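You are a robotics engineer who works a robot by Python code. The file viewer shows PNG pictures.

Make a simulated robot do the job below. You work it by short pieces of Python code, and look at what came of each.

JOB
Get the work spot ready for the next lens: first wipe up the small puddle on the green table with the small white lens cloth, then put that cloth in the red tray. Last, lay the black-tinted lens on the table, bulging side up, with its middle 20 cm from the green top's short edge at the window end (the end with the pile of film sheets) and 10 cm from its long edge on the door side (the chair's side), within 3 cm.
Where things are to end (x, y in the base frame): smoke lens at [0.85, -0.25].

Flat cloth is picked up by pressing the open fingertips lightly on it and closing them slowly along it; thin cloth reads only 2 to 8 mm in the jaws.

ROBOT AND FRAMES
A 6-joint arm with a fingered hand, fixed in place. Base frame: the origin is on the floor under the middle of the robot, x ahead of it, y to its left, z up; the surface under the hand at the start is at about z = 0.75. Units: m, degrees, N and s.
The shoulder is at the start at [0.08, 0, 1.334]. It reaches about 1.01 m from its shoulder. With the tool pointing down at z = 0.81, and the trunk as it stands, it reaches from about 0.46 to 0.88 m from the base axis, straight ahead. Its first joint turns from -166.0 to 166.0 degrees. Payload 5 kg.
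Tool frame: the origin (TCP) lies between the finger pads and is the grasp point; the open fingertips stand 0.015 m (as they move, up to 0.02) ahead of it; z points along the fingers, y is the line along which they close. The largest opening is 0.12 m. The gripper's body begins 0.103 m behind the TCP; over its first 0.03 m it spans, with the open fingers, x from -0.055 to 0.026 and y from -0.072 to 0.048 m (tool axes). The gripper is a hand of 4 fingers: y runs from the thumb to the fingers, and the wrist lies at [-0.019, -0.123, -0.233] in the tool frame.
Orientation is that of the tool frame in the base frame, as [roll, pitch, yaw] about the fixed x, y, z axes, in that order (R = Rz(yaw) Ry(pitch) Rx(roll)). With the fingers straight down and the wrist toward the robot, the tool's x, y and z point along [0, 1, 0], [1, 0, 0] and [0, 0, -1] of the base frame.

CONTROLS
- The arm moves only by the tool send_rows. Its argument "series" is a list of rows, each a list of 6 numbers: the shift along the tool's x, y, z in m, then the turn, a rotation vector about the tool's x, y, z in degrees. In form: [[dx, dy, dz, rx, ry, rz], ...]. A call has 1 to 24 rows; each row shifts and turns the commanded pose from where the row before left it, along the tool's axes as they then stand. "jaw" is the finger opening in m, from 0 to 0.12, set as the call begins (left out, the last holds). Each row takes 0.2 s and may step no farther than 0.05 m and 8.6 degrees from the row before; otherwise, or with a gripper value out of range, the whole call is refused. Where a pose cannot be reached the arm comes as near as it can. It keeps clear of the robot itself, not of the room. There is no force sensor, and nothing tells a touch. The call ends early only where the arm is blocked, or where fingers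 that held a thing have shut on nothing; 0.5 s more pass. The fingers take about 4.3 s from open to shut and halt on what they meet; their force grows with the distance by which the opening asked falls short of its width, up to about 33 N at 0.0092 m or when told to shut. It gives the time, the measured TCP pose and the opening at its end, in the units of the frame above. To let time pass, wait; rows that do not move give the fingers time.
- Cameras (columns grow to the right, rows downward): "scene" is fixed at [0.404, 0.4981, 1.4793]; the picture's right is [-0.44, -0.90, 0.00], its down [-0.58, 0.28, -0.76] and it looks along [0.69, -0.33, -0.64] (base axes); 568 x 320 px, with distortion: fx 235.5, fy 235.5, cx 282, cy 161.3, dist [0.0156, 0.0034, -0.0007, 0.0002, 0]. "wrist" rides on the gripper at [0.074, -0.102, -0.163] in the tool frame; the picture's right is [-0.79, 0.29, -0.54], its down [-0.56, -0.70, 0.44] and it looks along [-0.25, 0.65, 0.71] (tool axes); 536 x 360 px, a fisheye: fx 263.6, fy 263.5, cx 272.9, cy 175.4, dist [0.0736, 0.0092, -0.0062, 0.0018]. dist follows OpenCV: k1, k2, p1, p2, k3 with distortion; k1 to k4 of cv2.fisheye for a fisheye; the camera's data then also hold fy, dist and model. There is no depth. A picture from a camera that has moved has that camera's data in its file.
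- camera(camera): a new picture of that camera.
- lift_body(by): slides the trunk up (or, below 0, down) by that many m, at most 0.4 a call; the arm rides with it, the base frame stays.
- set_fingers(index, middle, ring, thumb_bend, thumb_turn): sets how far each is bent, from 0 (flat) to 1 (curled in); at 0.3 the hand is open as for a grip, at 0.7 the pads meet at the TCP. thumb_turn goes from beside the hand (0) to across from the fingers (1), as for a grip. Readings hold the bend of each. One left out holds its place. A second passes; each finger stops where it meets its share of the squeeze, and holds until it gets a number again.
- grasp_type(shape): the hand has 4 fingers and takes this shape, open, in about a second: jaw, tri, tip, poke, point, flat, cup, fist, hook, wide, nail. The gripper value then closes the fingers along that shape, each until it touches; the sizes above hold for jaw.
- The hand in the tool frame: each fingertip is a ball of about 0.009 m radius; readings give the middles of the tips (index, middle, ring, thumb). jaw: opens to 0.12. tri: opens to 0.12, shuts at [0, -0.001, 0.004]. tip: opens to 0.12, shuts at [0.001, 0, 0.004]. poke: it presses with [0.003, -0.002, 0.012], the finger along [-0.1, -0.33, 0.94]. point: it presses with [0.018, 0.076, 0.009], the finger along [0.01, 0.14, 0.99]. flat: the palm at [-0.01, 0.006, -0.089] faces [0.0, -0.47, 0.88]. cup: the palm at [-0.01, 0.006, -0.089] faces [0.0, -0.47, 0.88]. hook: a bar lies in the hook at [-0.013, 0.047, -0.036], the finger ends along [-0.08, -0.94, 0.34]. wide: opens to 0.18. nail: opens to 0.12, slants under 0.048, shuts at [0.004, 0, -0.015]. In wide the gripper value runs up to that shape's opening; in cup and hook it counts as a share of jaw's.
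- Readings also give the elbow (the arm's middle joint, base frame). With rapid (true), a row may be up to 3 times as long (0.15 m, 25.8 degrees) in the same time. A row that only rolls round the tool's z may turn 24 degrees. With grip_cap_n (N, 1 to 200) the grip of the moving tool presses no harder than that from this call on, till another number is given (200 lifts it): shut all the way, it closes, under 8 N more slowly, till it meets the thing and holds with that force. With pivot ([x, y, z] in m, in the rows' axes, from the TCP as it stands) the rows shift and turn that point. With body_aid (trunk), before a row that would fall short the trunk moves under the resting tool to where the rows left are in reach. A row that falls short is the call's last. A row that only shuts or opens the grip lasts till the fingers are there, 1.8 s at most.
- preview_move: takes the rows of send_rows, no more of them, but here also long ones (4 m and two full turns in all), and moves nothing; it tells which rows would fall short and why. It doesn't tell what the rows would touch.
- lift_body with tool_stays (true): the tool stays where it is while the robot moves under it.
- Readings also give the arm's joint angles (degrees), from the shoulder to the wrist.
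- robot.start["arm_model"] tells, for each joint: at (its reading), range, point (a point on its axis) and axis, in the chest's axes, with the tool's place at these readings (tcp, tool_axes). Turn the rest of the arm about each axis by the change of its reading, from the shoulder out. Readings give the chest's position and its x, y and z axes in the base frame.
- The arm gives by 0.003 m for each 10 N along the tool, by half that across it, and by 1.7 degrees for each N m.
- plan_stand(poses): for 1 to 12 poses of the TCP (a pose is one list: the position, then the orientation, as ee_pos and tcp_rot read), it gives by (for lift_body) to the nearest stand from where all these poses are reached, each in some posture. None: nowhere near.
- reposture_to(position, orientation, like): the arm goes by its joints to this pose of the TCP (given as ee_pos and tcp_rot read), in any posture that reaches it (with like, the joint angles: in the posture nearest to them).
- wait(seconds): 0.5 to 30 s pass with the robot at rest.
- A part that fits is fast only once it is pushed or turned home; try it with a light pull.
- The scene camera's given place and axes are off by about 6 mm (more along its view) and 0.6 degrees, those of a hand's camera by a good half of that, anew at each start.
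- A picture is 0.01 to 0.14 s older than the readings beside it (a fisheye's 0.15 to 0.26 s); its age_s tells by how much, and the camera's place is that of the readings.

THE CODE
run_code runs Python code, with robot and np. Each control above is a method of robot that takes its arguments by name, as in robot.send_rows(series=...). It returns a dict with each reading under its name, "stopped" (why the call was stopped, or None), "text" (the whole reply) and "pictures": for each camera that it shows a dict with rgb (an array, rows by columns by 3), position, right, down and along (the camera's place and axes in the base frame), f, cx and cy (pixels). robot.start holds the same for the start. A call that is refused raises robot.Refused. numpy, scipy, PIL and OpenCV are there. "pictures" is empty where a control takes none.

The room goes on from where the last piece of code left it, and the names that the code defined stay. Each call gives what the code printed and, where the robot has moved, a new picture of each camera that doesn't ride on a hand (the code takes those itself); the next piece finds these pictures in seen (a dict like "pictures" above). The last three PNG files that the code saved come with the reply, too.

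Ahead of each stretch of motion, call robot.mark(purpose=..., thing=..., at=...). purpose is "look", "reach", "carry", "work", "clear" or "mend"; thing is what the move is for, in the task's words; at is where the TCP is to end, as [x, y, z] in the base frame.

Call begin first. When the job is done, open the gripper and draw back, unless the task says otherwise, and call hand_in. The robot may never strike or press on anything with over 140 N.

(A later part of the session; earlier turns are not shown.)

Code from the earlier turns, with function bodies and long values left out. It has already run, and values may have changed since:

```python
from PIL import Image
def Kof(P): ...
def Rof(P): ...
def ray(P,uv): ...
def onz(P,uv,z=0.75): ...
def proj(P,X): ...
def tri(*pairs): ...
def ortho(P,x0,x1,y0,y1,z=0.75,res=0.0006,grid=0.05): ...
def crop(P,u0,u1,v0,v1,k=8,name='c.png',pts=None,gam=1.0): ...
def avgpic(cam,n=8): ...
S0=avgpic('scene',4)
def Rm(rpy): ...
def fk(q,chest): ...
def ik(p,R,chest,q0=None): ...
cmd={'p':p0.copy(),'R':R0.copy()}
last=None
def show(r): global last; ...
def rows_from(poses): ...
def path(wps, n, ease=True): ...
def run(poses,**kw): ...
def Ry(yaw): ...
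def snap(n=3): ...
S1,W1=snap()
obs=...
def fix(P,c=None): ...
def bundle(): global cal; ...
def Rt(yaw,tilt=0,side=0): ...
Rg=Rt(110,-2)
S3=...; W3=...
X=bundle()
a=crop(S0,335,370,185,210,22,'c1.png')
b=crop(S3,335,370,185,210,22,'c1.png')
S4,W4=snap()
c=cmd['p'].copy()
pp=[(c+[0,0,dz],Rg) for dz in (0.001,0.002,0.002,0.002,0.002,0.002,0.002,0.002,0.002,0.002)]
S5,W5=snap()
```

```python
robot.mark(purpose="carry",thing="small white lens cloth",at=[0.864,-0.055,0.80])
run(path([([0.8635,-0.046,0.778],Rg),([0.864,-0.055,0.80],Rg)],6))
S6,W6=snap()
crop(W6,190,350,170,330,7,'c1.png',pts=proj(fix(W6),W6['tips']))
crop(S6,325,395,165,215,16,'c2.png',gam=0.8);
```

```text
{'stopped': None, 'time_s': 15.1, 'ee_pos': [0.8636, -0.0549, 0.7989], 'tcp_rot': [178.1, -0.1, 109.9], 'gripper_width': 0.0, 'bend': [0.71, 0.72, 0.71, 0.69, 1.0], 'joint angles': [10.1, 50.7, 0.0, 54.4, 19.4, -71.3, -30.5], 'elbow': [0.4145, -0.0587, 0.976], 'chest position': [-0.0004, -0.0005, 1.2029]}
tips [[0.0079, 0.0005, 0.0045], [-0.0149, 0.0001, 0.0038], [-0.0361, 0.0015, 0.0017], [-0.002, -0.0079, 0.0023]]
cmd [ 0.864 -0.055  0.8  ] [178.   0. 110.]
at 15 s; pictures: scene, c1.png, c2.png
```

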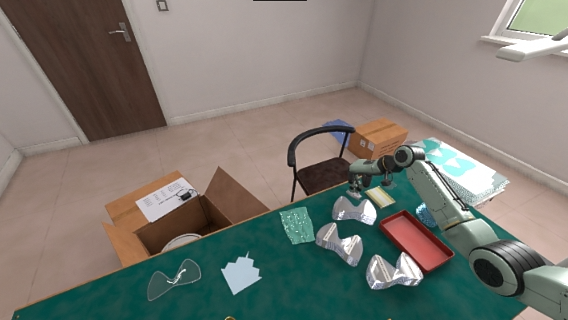

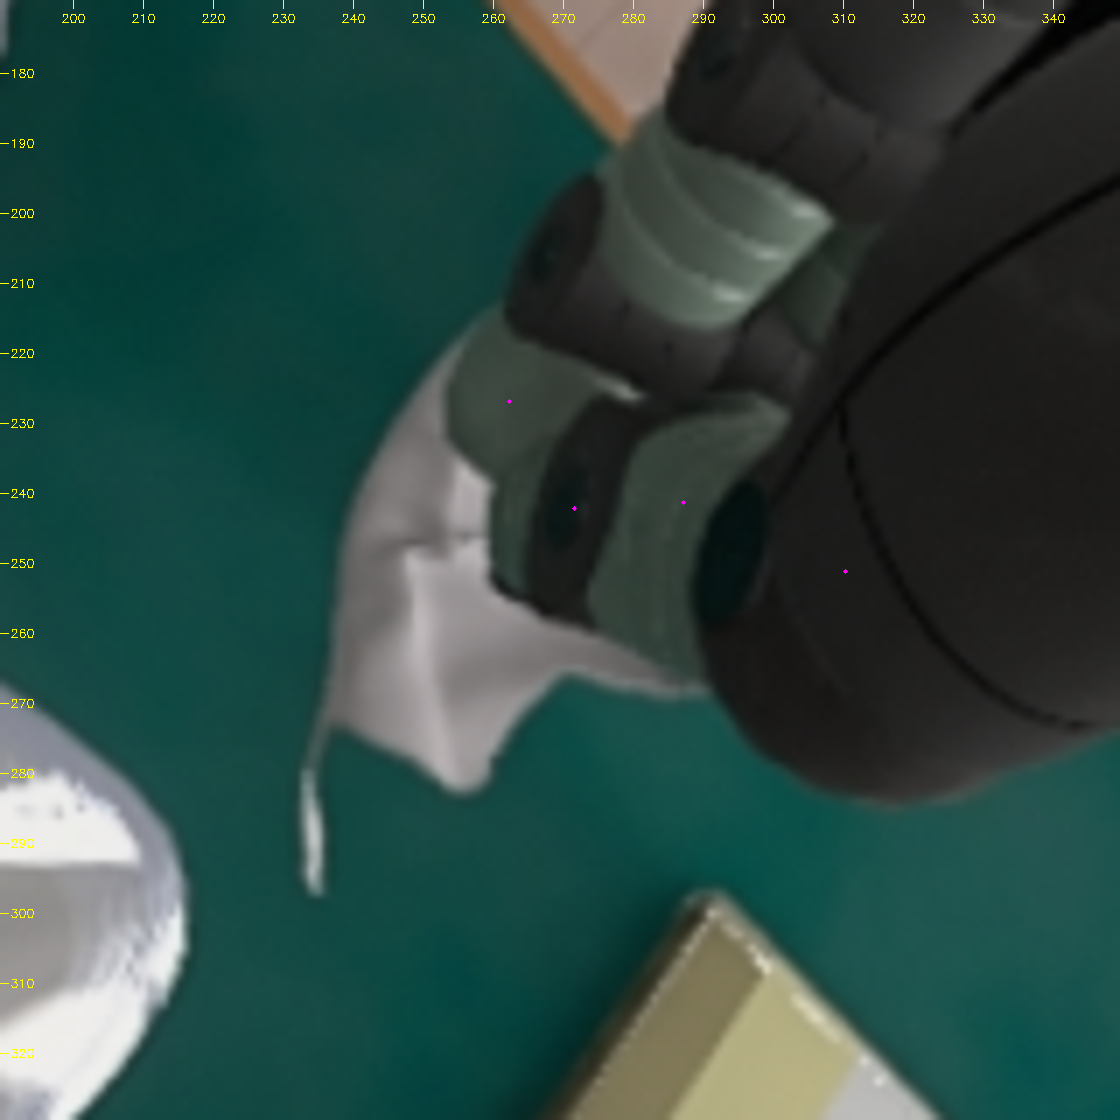

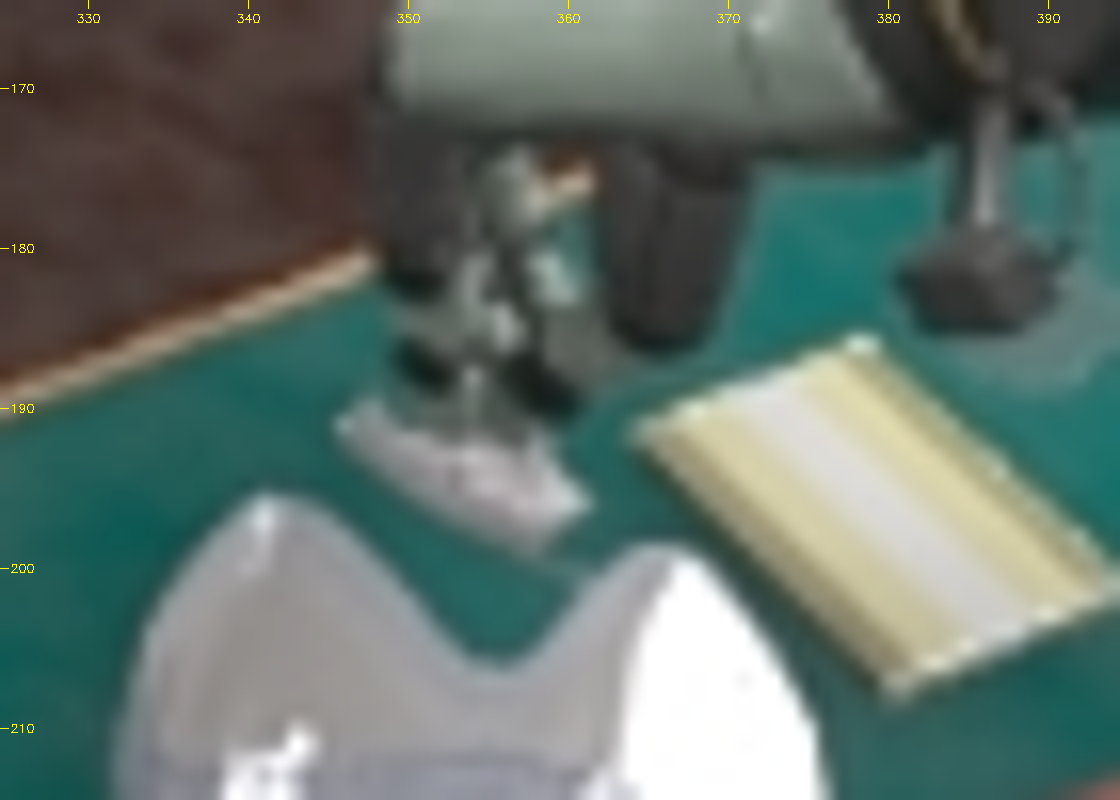

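```python
Rw=Rt(90,-2)
robot.mark(purpose="carry",thing="small white lens cloth",at=[0.850,-0.228,0.766])
pp=path([([0.860,-0.13,0.812],Rt(101,-2)),([0.852,-0.218,0.80],Rt(91,-2)),([0.850,-0.228,0.766],Rw)],12)
pv=robot.preview_move(series=rows_from(pp))['text']; print(pv)
if 'every row' in pv:
    run(pp)
    S7,W7=snap()
    crop(W7,190,350,170,330,7,'c1.png',pts=proj(fix(W7),W7['tips']))
    crop(S7,355,425,160,210,16,'c2.png',gam=0.8);
```

```text
every row is in reach
fingertips at the last pose, as now bent (base frame): [[0.851, -0.22, 0.761], [0.85, -0.243, 0.761], [0.852, -0.264, 0.764], [0.842, -0.23, 0.763]]
{'stopped': None, 'time_s': 18.3, 'ee_pos': [0.85, -0.2282, 0.7656], 'tcp_rot': [178.0, -0.1, 89.9], 'gripper_width': 0.0, 'bend': [0.71, 0.72, 0.71, 0.69, 1.0], 'joint angles': [21.1, 51.5, 0.0, 47.3, 14.9, -62.5, -23.6], 'elbow': [0.3992, -0.1223, 0.9795], 'chest position': [-0.0002, -0.0004, 1.2029]}
tips [[0.0079, 0.0005, 0.0045], [-0.0149, 0.0001, 0.0038], [-0.0361, 0.0015, 0.0017], [-0.002, -0.0079, 0.0023]]
cmd [ 0.85  -0.228  0.766] [178.   0.  90.]
at 19 s; pictures: scene, c1.png, c2.png
```

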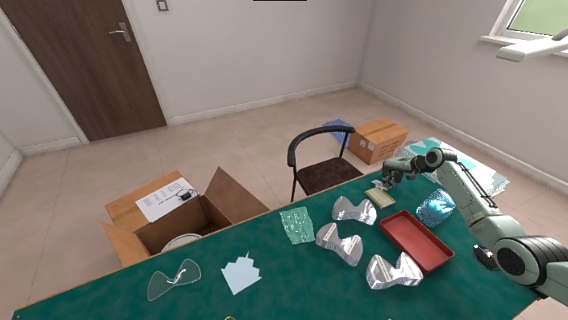

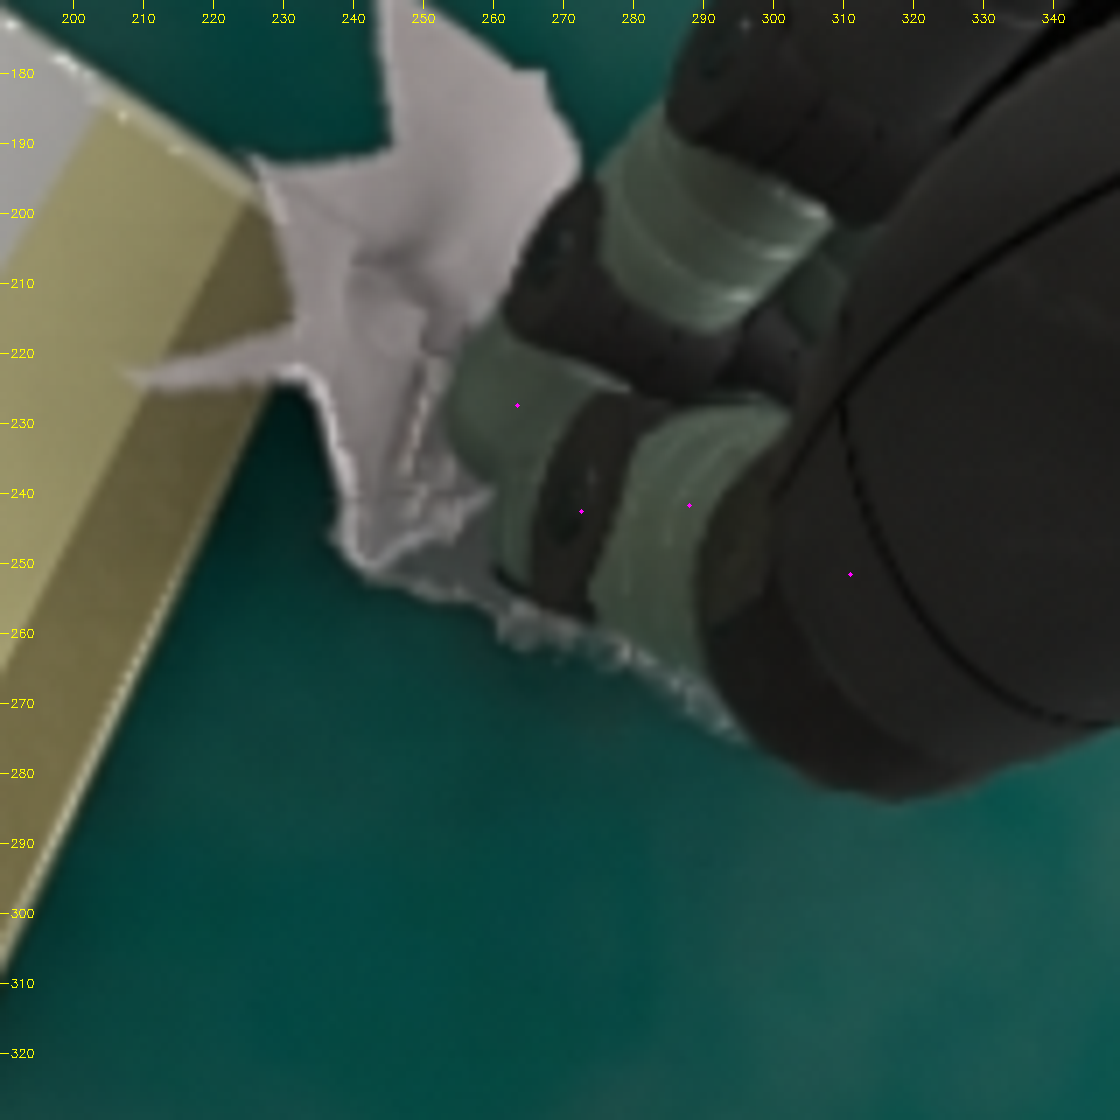

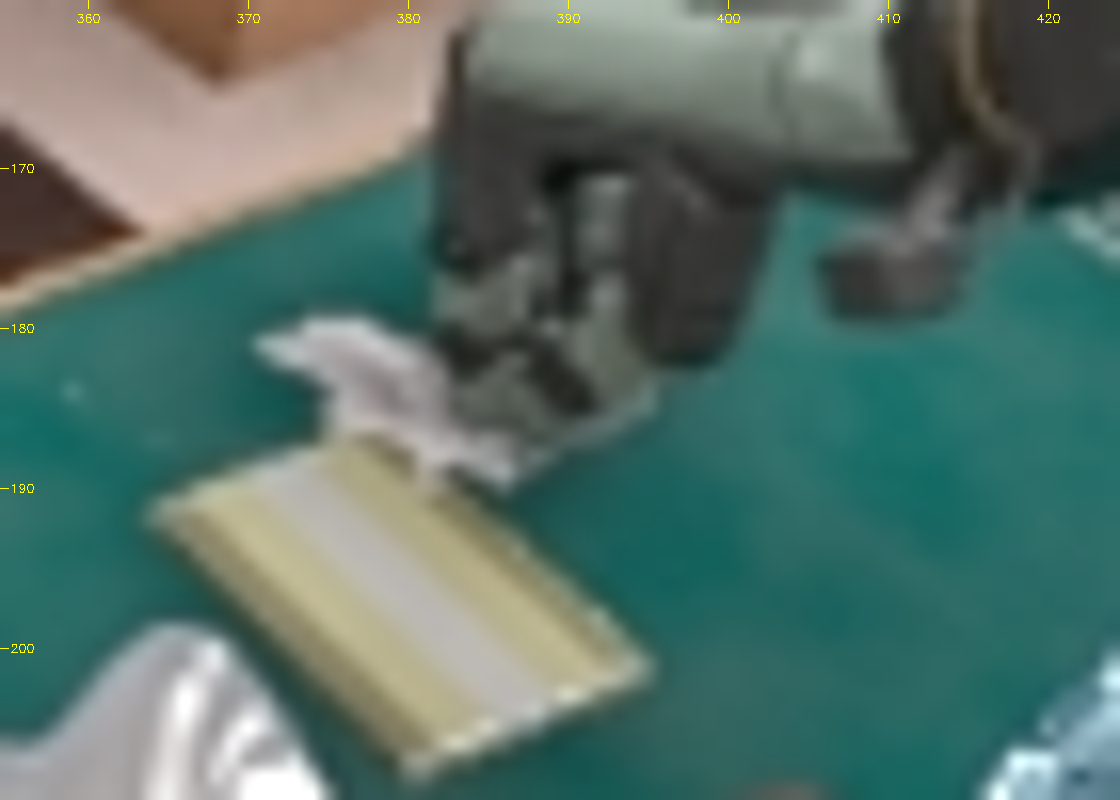

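```python
S8,W8=snap()
crop(W8,60,400,60,340,4,'w.png',gam=0.7)
crop(W8,190,330,145,285,8,'c1.png',gam=0.7)
a=crop(S7,335,410,165,205,16,'c2.png',gam=0.8);b=crop(S8,335,410,165,205,16,'c2.png',gam=0.8)
Image.fromarray(np.vstack([a,b])).save('c2.png')
```

```text
at 23 s; pictures: w.png, c1.png, c2.png
```

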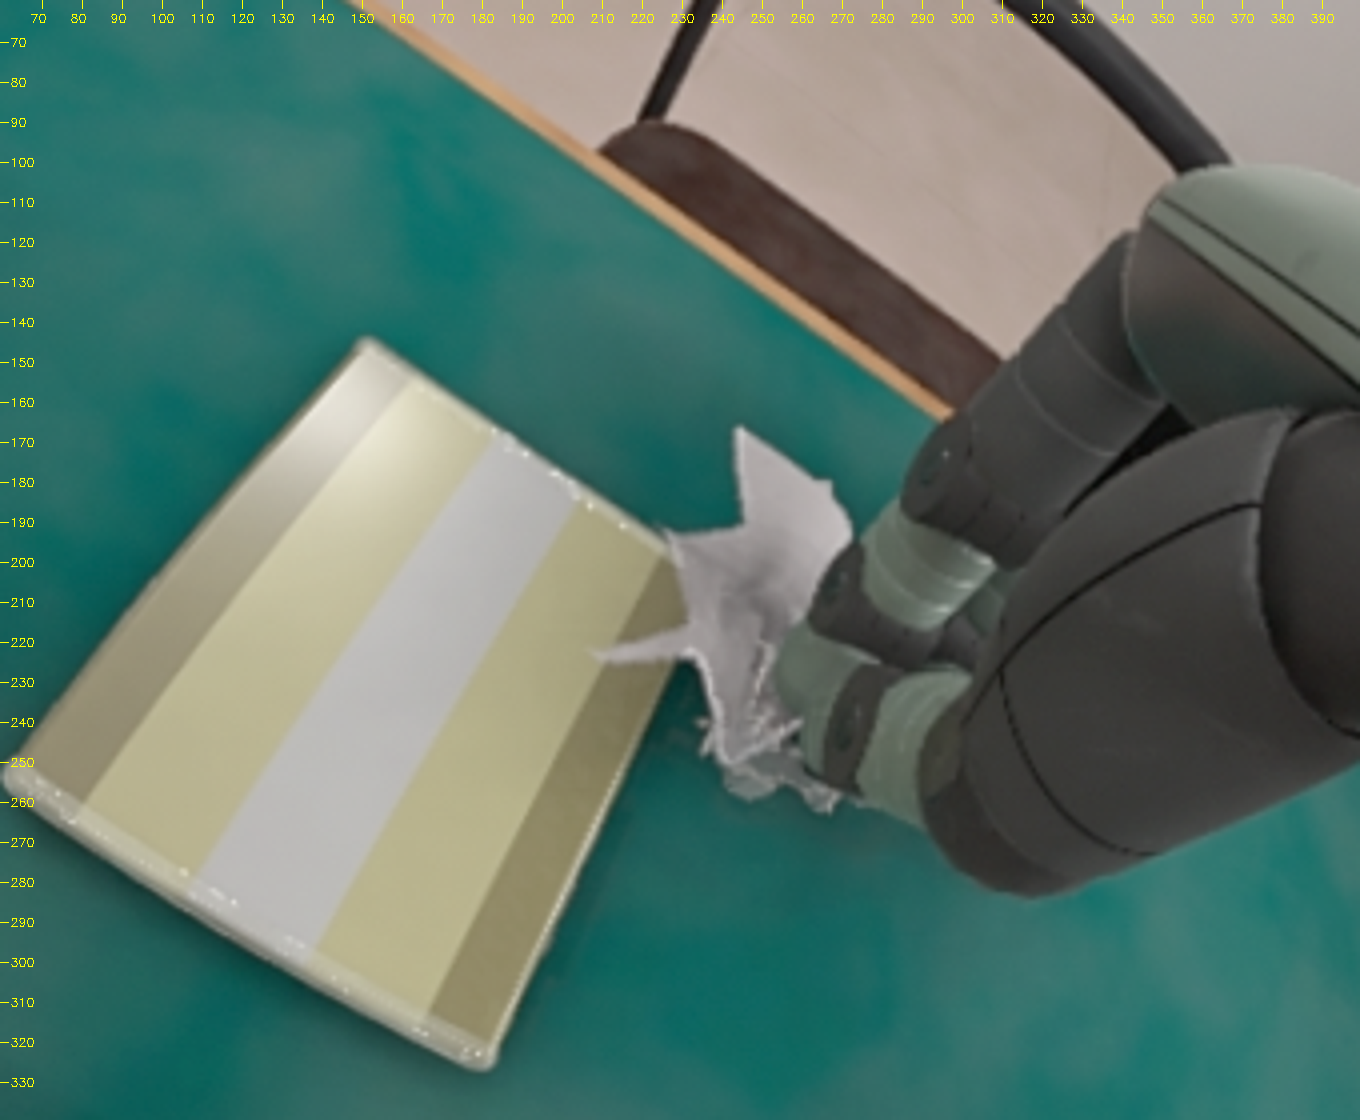

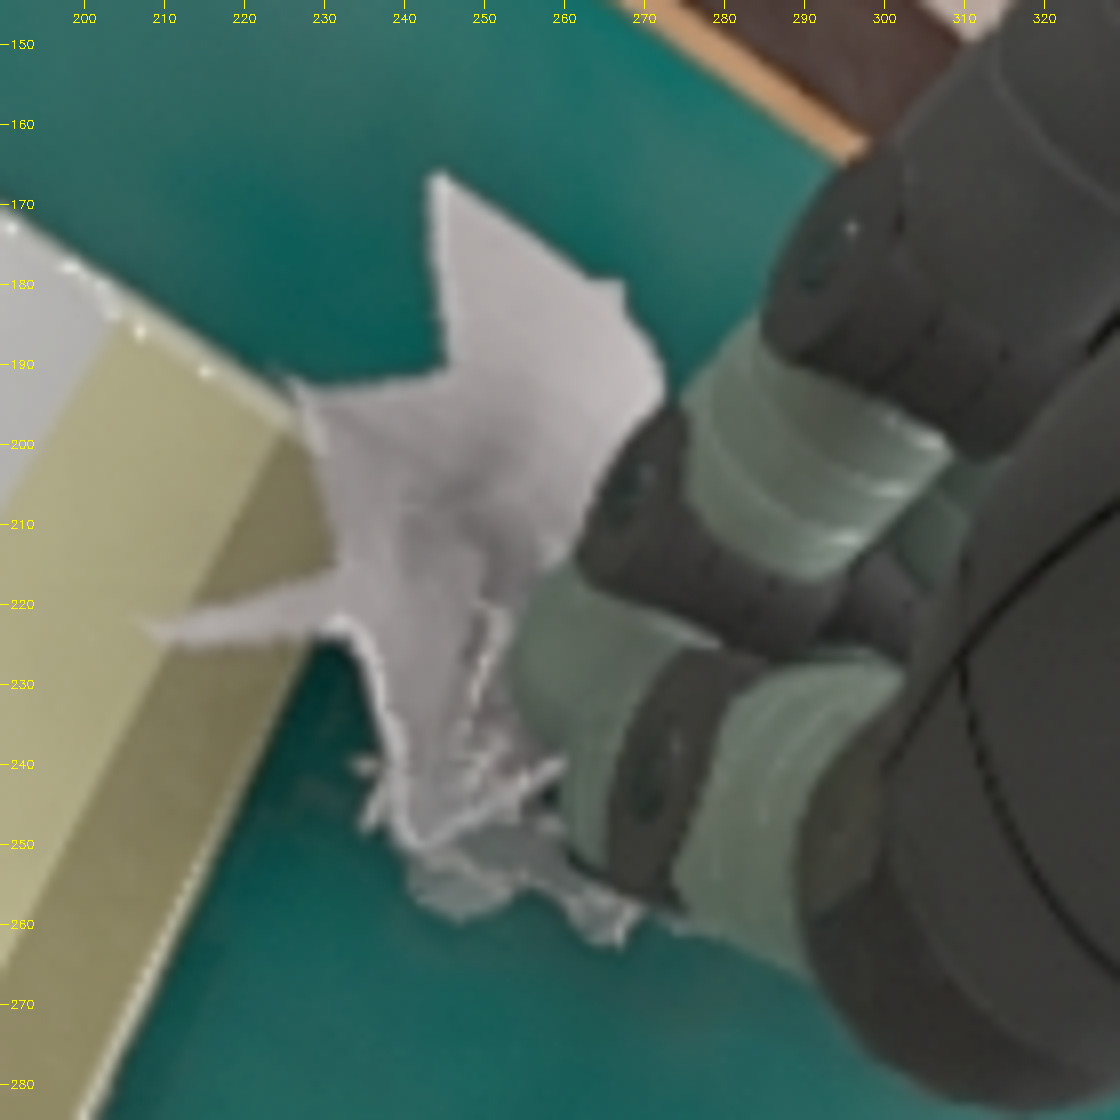

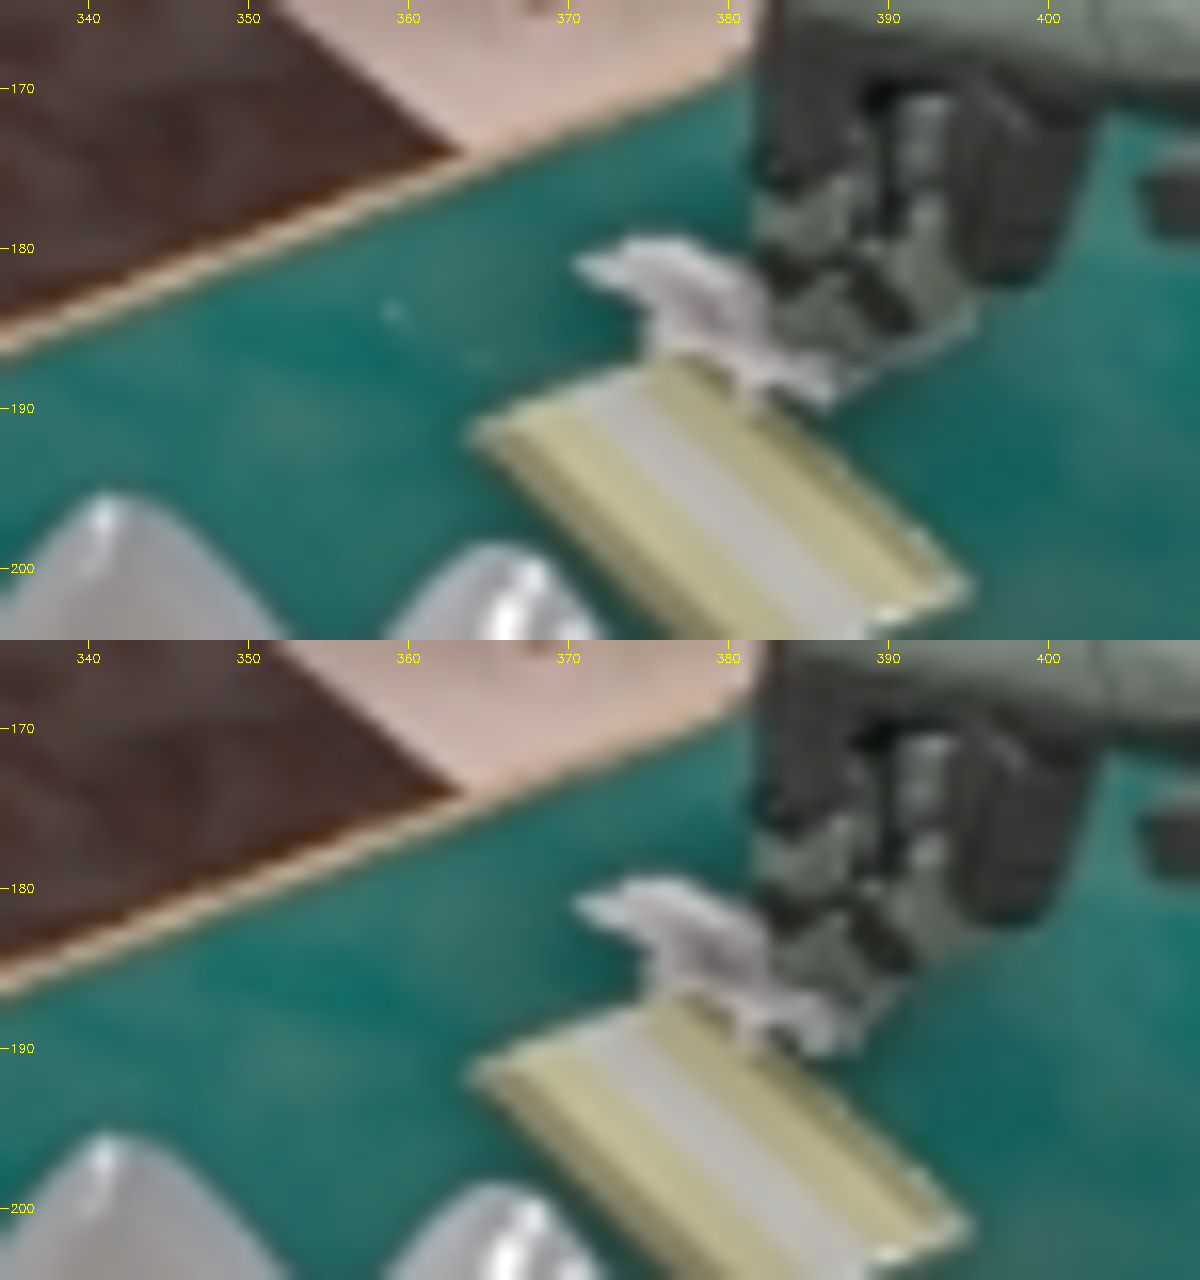

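```python
print(onz(fix(W8),[(244,166),(245,191),(226,192),(208,223),(242,251),(260,240),(272,192),(248,257),(266,262)],0.752))
robot.mark(purpose="work",thing="small puddle",at=[0.838,-0.262,0.770])
run(path([([0.848,-0.235,0.770],Rw),([0.838,-0.262,0.770],Rw)],8))
S9,W9=snap(1)
crop(W9,60,400,60,340,4,'w.png',gam=0.7)
crop(W9,190,330,145,285,8,'c1.png',gam=0.7)
crop(S9,355,425,160,210,16,'c2.png',gam=0.8);
```

```text
[[ 0.8993 -0.1889  0.752 ]
 [ 0.8773 -0.1986  0.752 ]
 [ 0.8666 -0.1851  0.752 ]
 [ 0.8358 -0.1834  0.752 ]
 [ 0.8298 -0.2143  0.752 ]
 [ 0.8451 -0.2247  0.752 ]
 [ 0.8919 -0.2209  0.752 ]
 [ 0.8279 -0.2202  0.752 ]
 [ 0.8312 -0.235   0.752 ]]
{'stopped': None, 'time_s': 24.8, 'ee_pos': [0.8379, -0.2617, 0.769], 'tcp_rot': [178.0, 0.0, 89.9], 'gripper_width': 0.0, 'bend': [0.71, 0.72, 0.71, 0.69, 1.0], 'joint angles': [24.2, 52.1, 0.0, 46.8, 16.8, -63.4, -26.9], 'elbow': [0.3943, -0.1426, 0.9869], 'chest position': [-0.0002, -0.0006, 1.2029]}
tips [[0.0079, 0.0005, 0.0045], [-0.015, 0.0005, 0.004], [-0.0361, 0.0015, 0.0017], [-0.0014, -0.0063, 0.0019]]
cmd [ 0.838 -0.262  0.77 ] [178.   0.  90.]
at 25 s; pictures: scene, w.png, c1.png, c2.png
```

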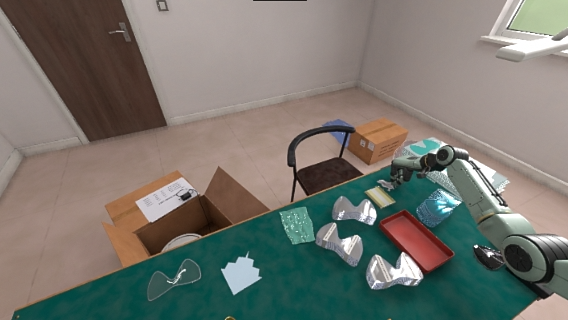

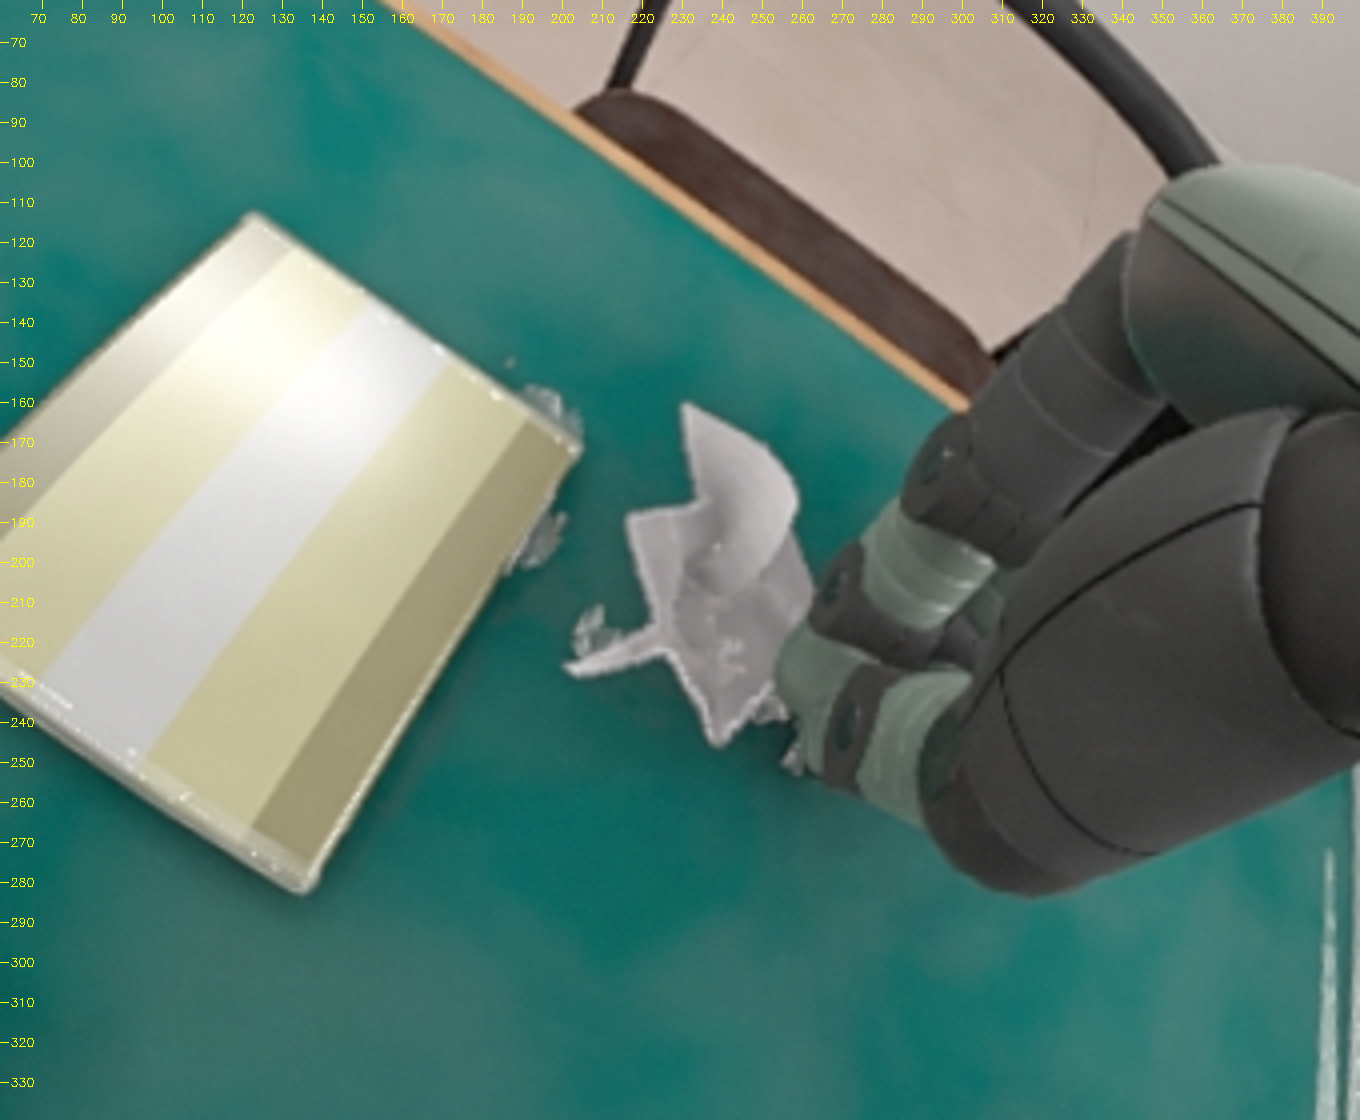

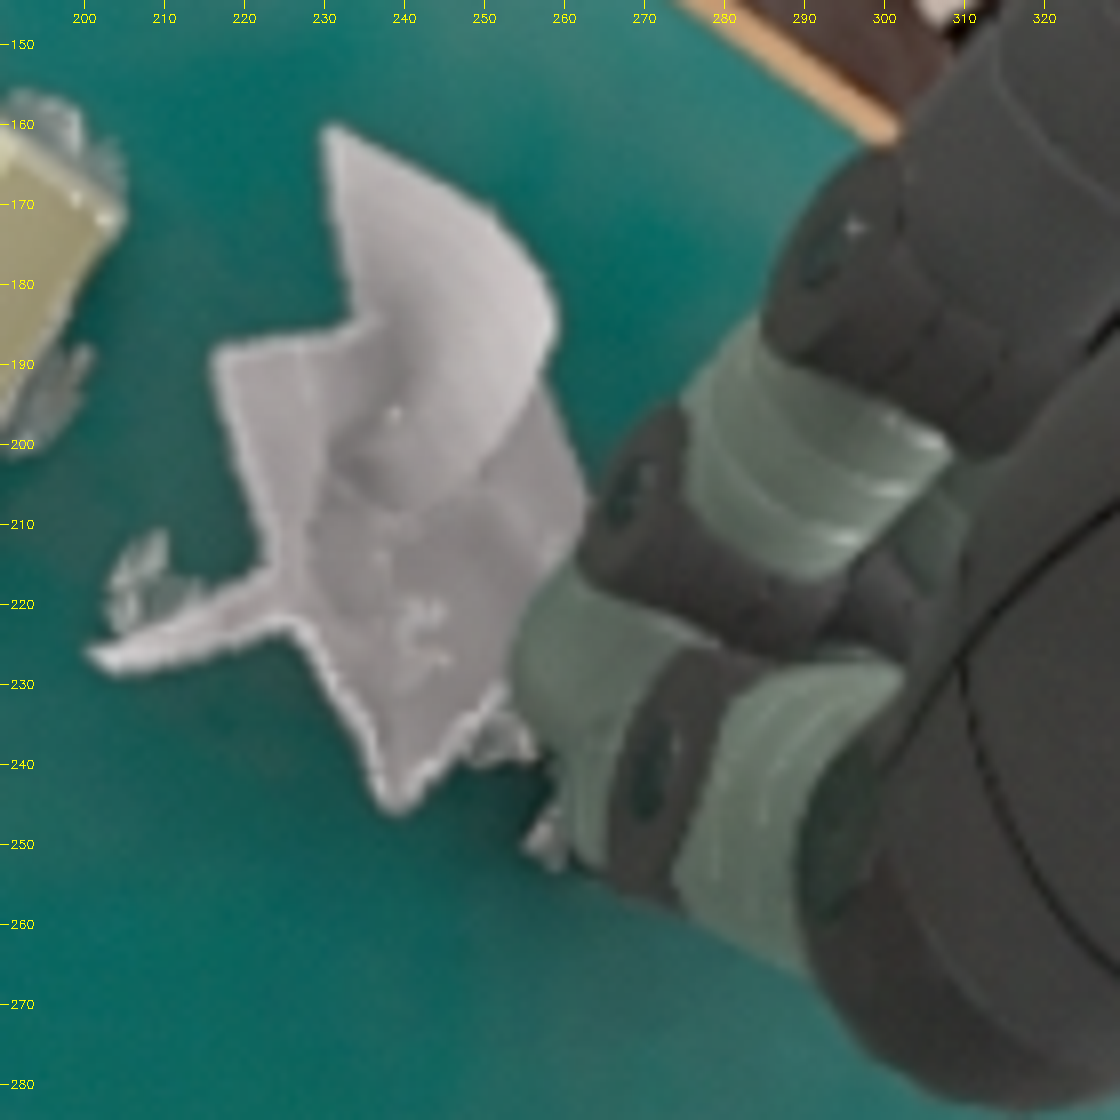

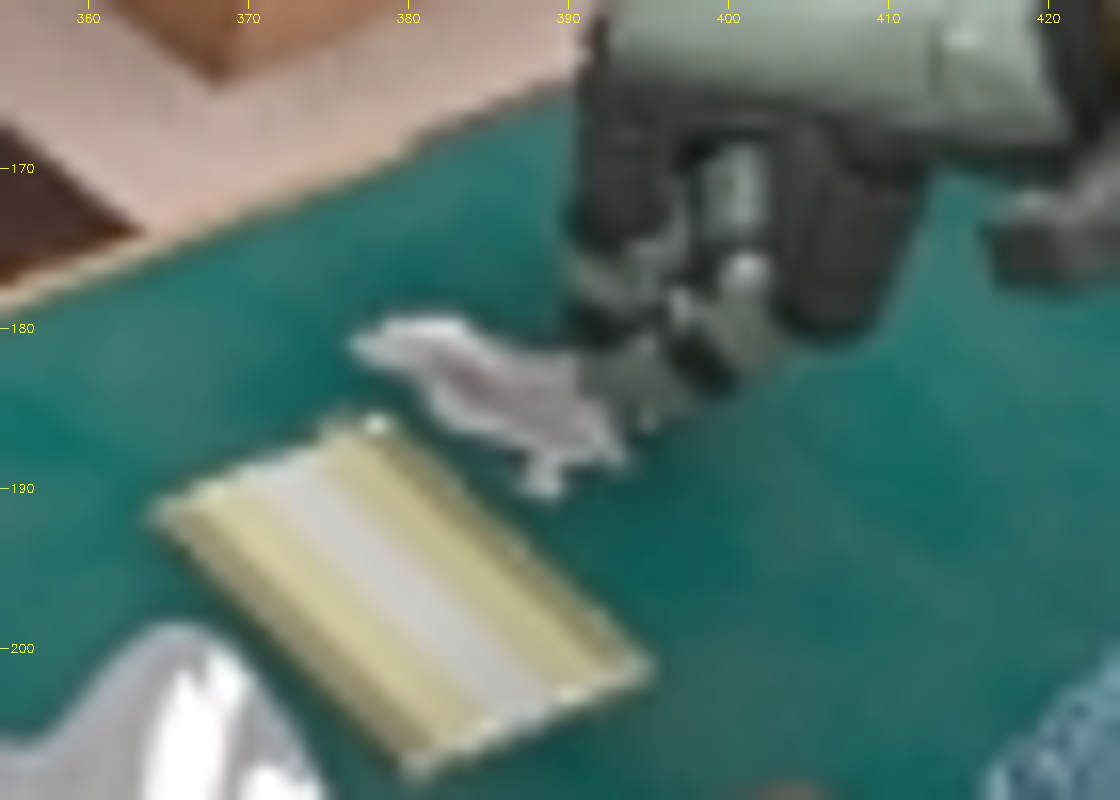

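```python
S10,W10=snap(1)
crop(W10,160,330,130,285,8,'c1.png',gam=0.7)
def og(P,*a,gam=0.7,**k):
    Q=dict(fix(P)); Q['rgb']=(255*(P['rgb']/255.)**gam).astype(np.uint8); return ortho(Q,*a,**k)
Image.fromarray(np.hstack([og(P,0.78,0.93,-0.30,-0.14,z=0.748,res=0.0003,grid=0.02) for P in (W1,W8,W10)])).save('o.png')
crop(S10,355,425,160,210,16,'c2.png',gam=0.8);
```

```text
at 29 s; pictures: c1.png, o.png, c2.png
```

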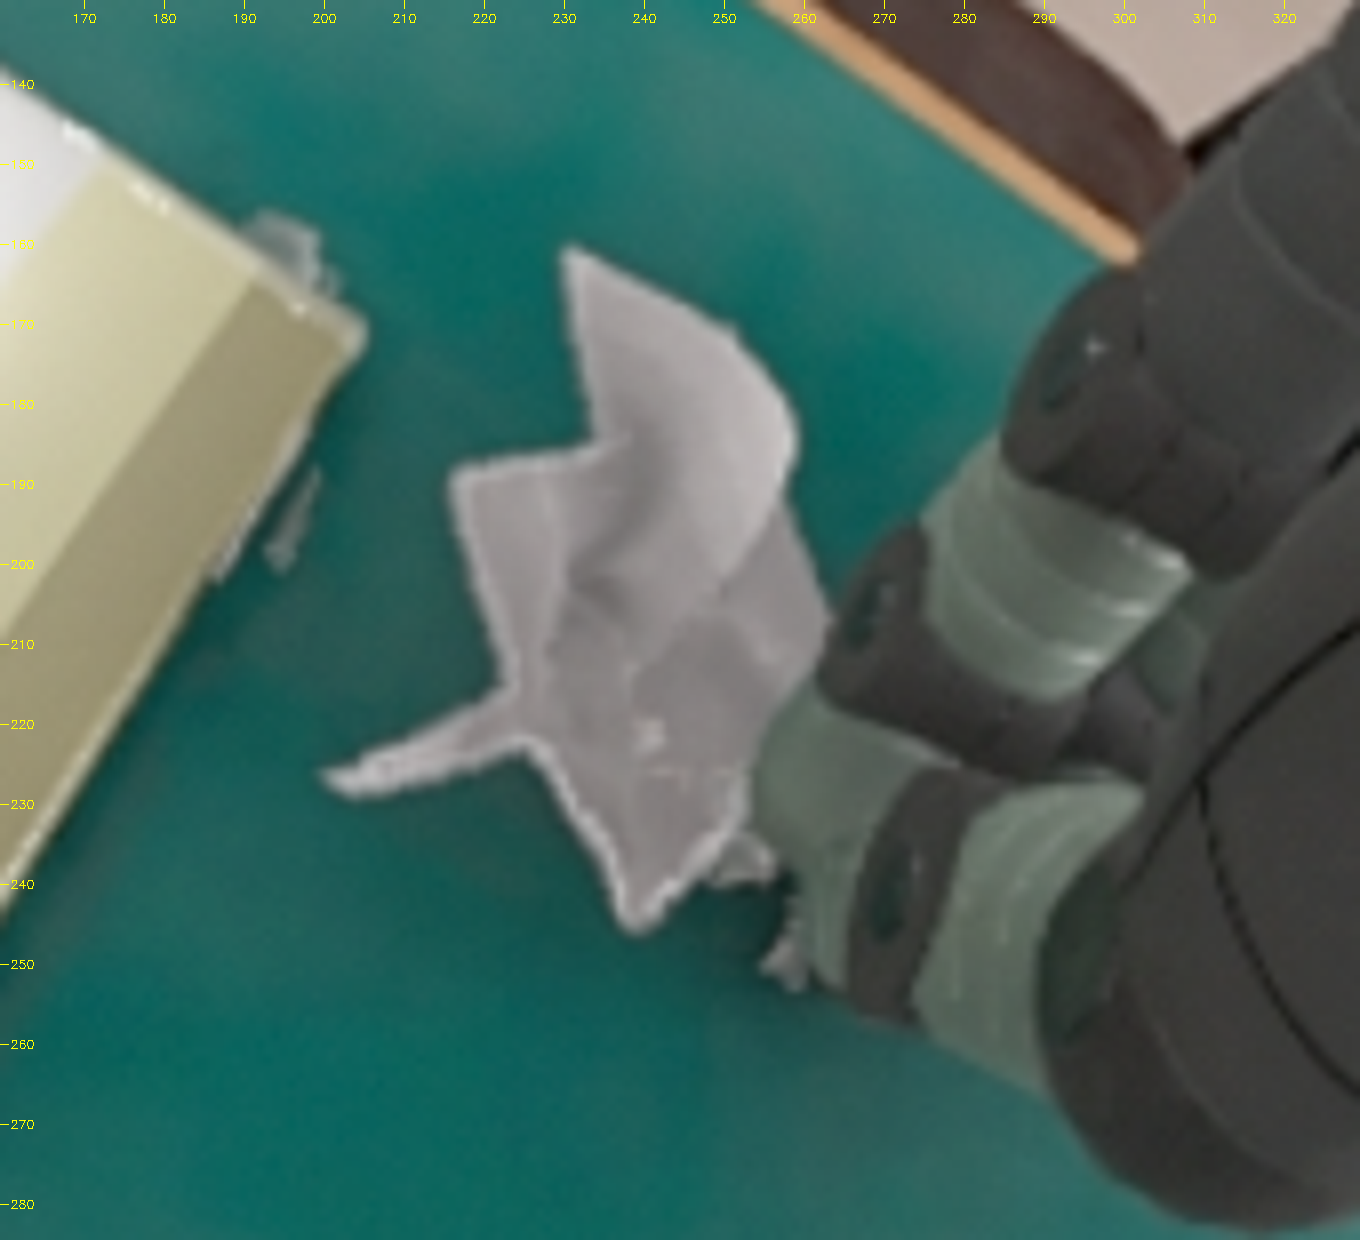

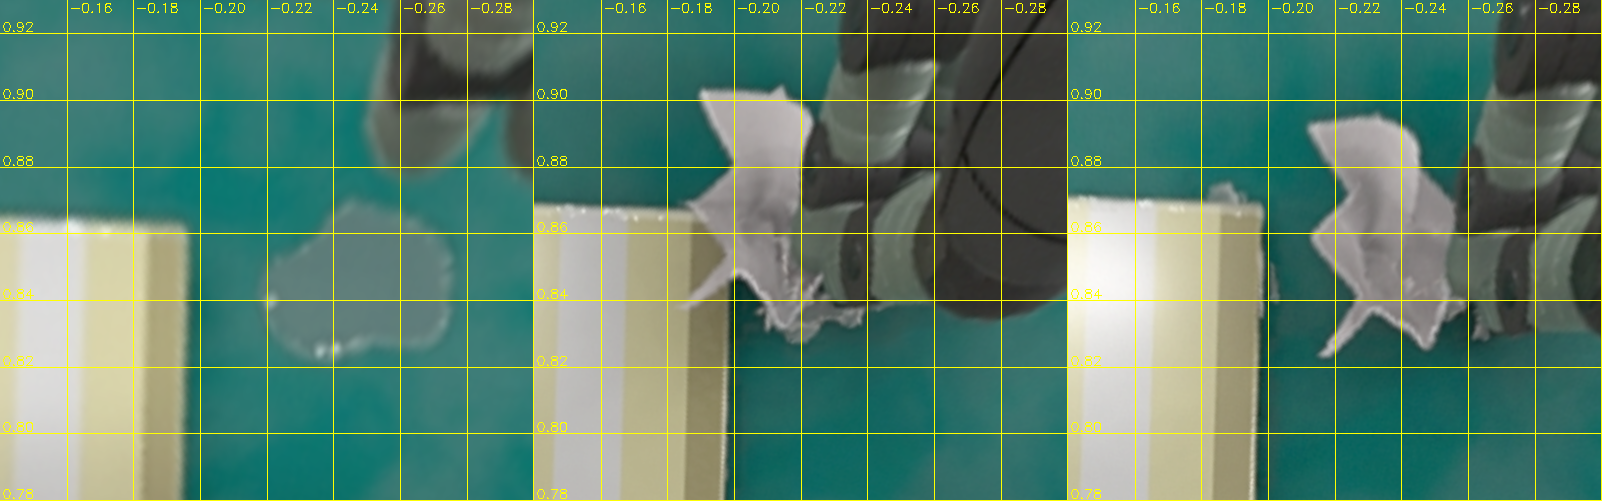

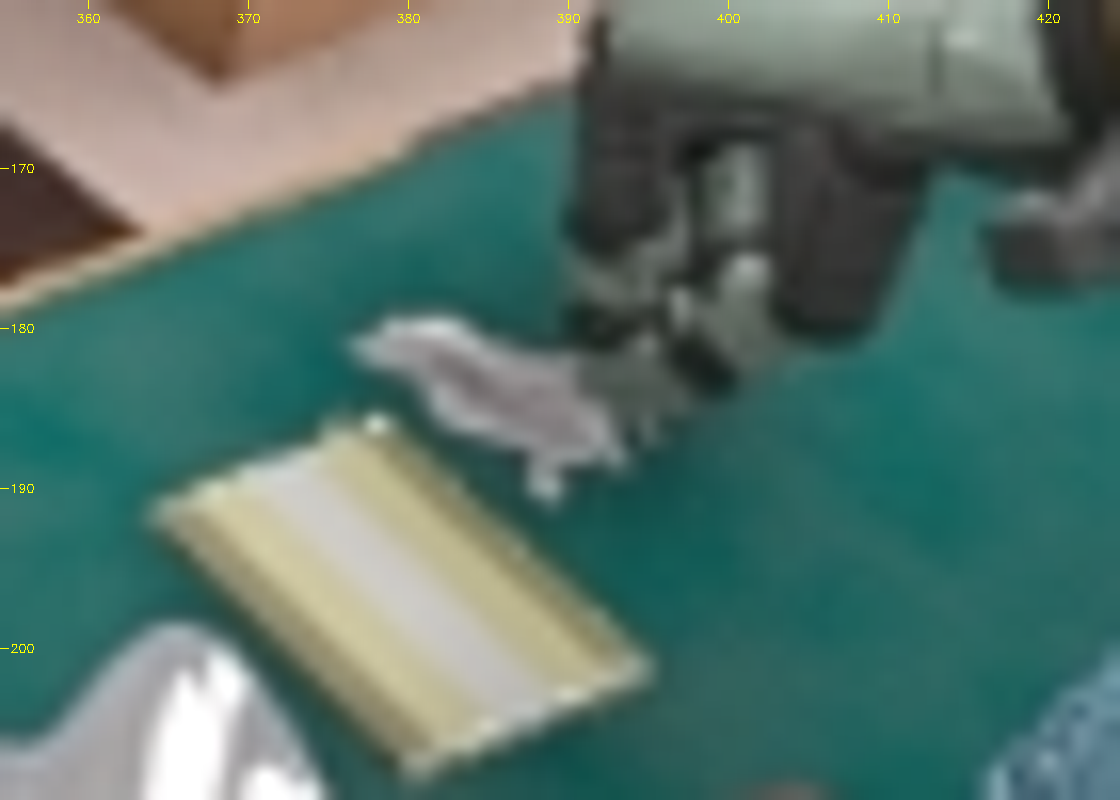

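```python
robot.mark(purpose="work",thing="small puddle",at=[0.832,-0.305,0.768])
run(path([([0.833,-0.283,0.768],Rw),([0.832,-0.305,0.768],Rw)],12))
S11,W11=snap(1)
crop(W11,110,330,100,285,6,'c1.png',gam=0.7)
Image.fromarray(np.hstack([og(P,0.78,0.93,-0.34,-0.14,z=0.748,res=0.0003,grid=0.02) for P in (W10,W11)])).save('o.png')
crop(S11,355,425,160,210,16,'c2.png',gam=0.8);
```

```text
{'stopped': None, 'time_s': 31.7, 'ee_pos': [0.8328, -0.3048, 0.7671], 'tcp_rot': [178.0, 0.0, 89.9], 'gripper_width': 0.0, 'bend': [0.71, 0.72, 0.71, 0.69, 1.0], 'joint angles': [27.6, 55.8, 0.0, 38.7, 19.6, -60.4, -32.0], 'elbow': [0.3992, -0.1674, 1.008], 'chest position': [-0.0002, -0.0005, 1.2029]}
tips [[0.0079, 0.0005, 0.0045], [-0.015, 0.0016, 0.0047], [-0.0361, 0.0015, 0.0017], [-0.0014, -0.0063, 0.0019]]
cmd [ 0.832 -0.305  0.768] [178.   0.  90.]
at 32 s; pictures: scene, c1.png, o.png, c2.png
```

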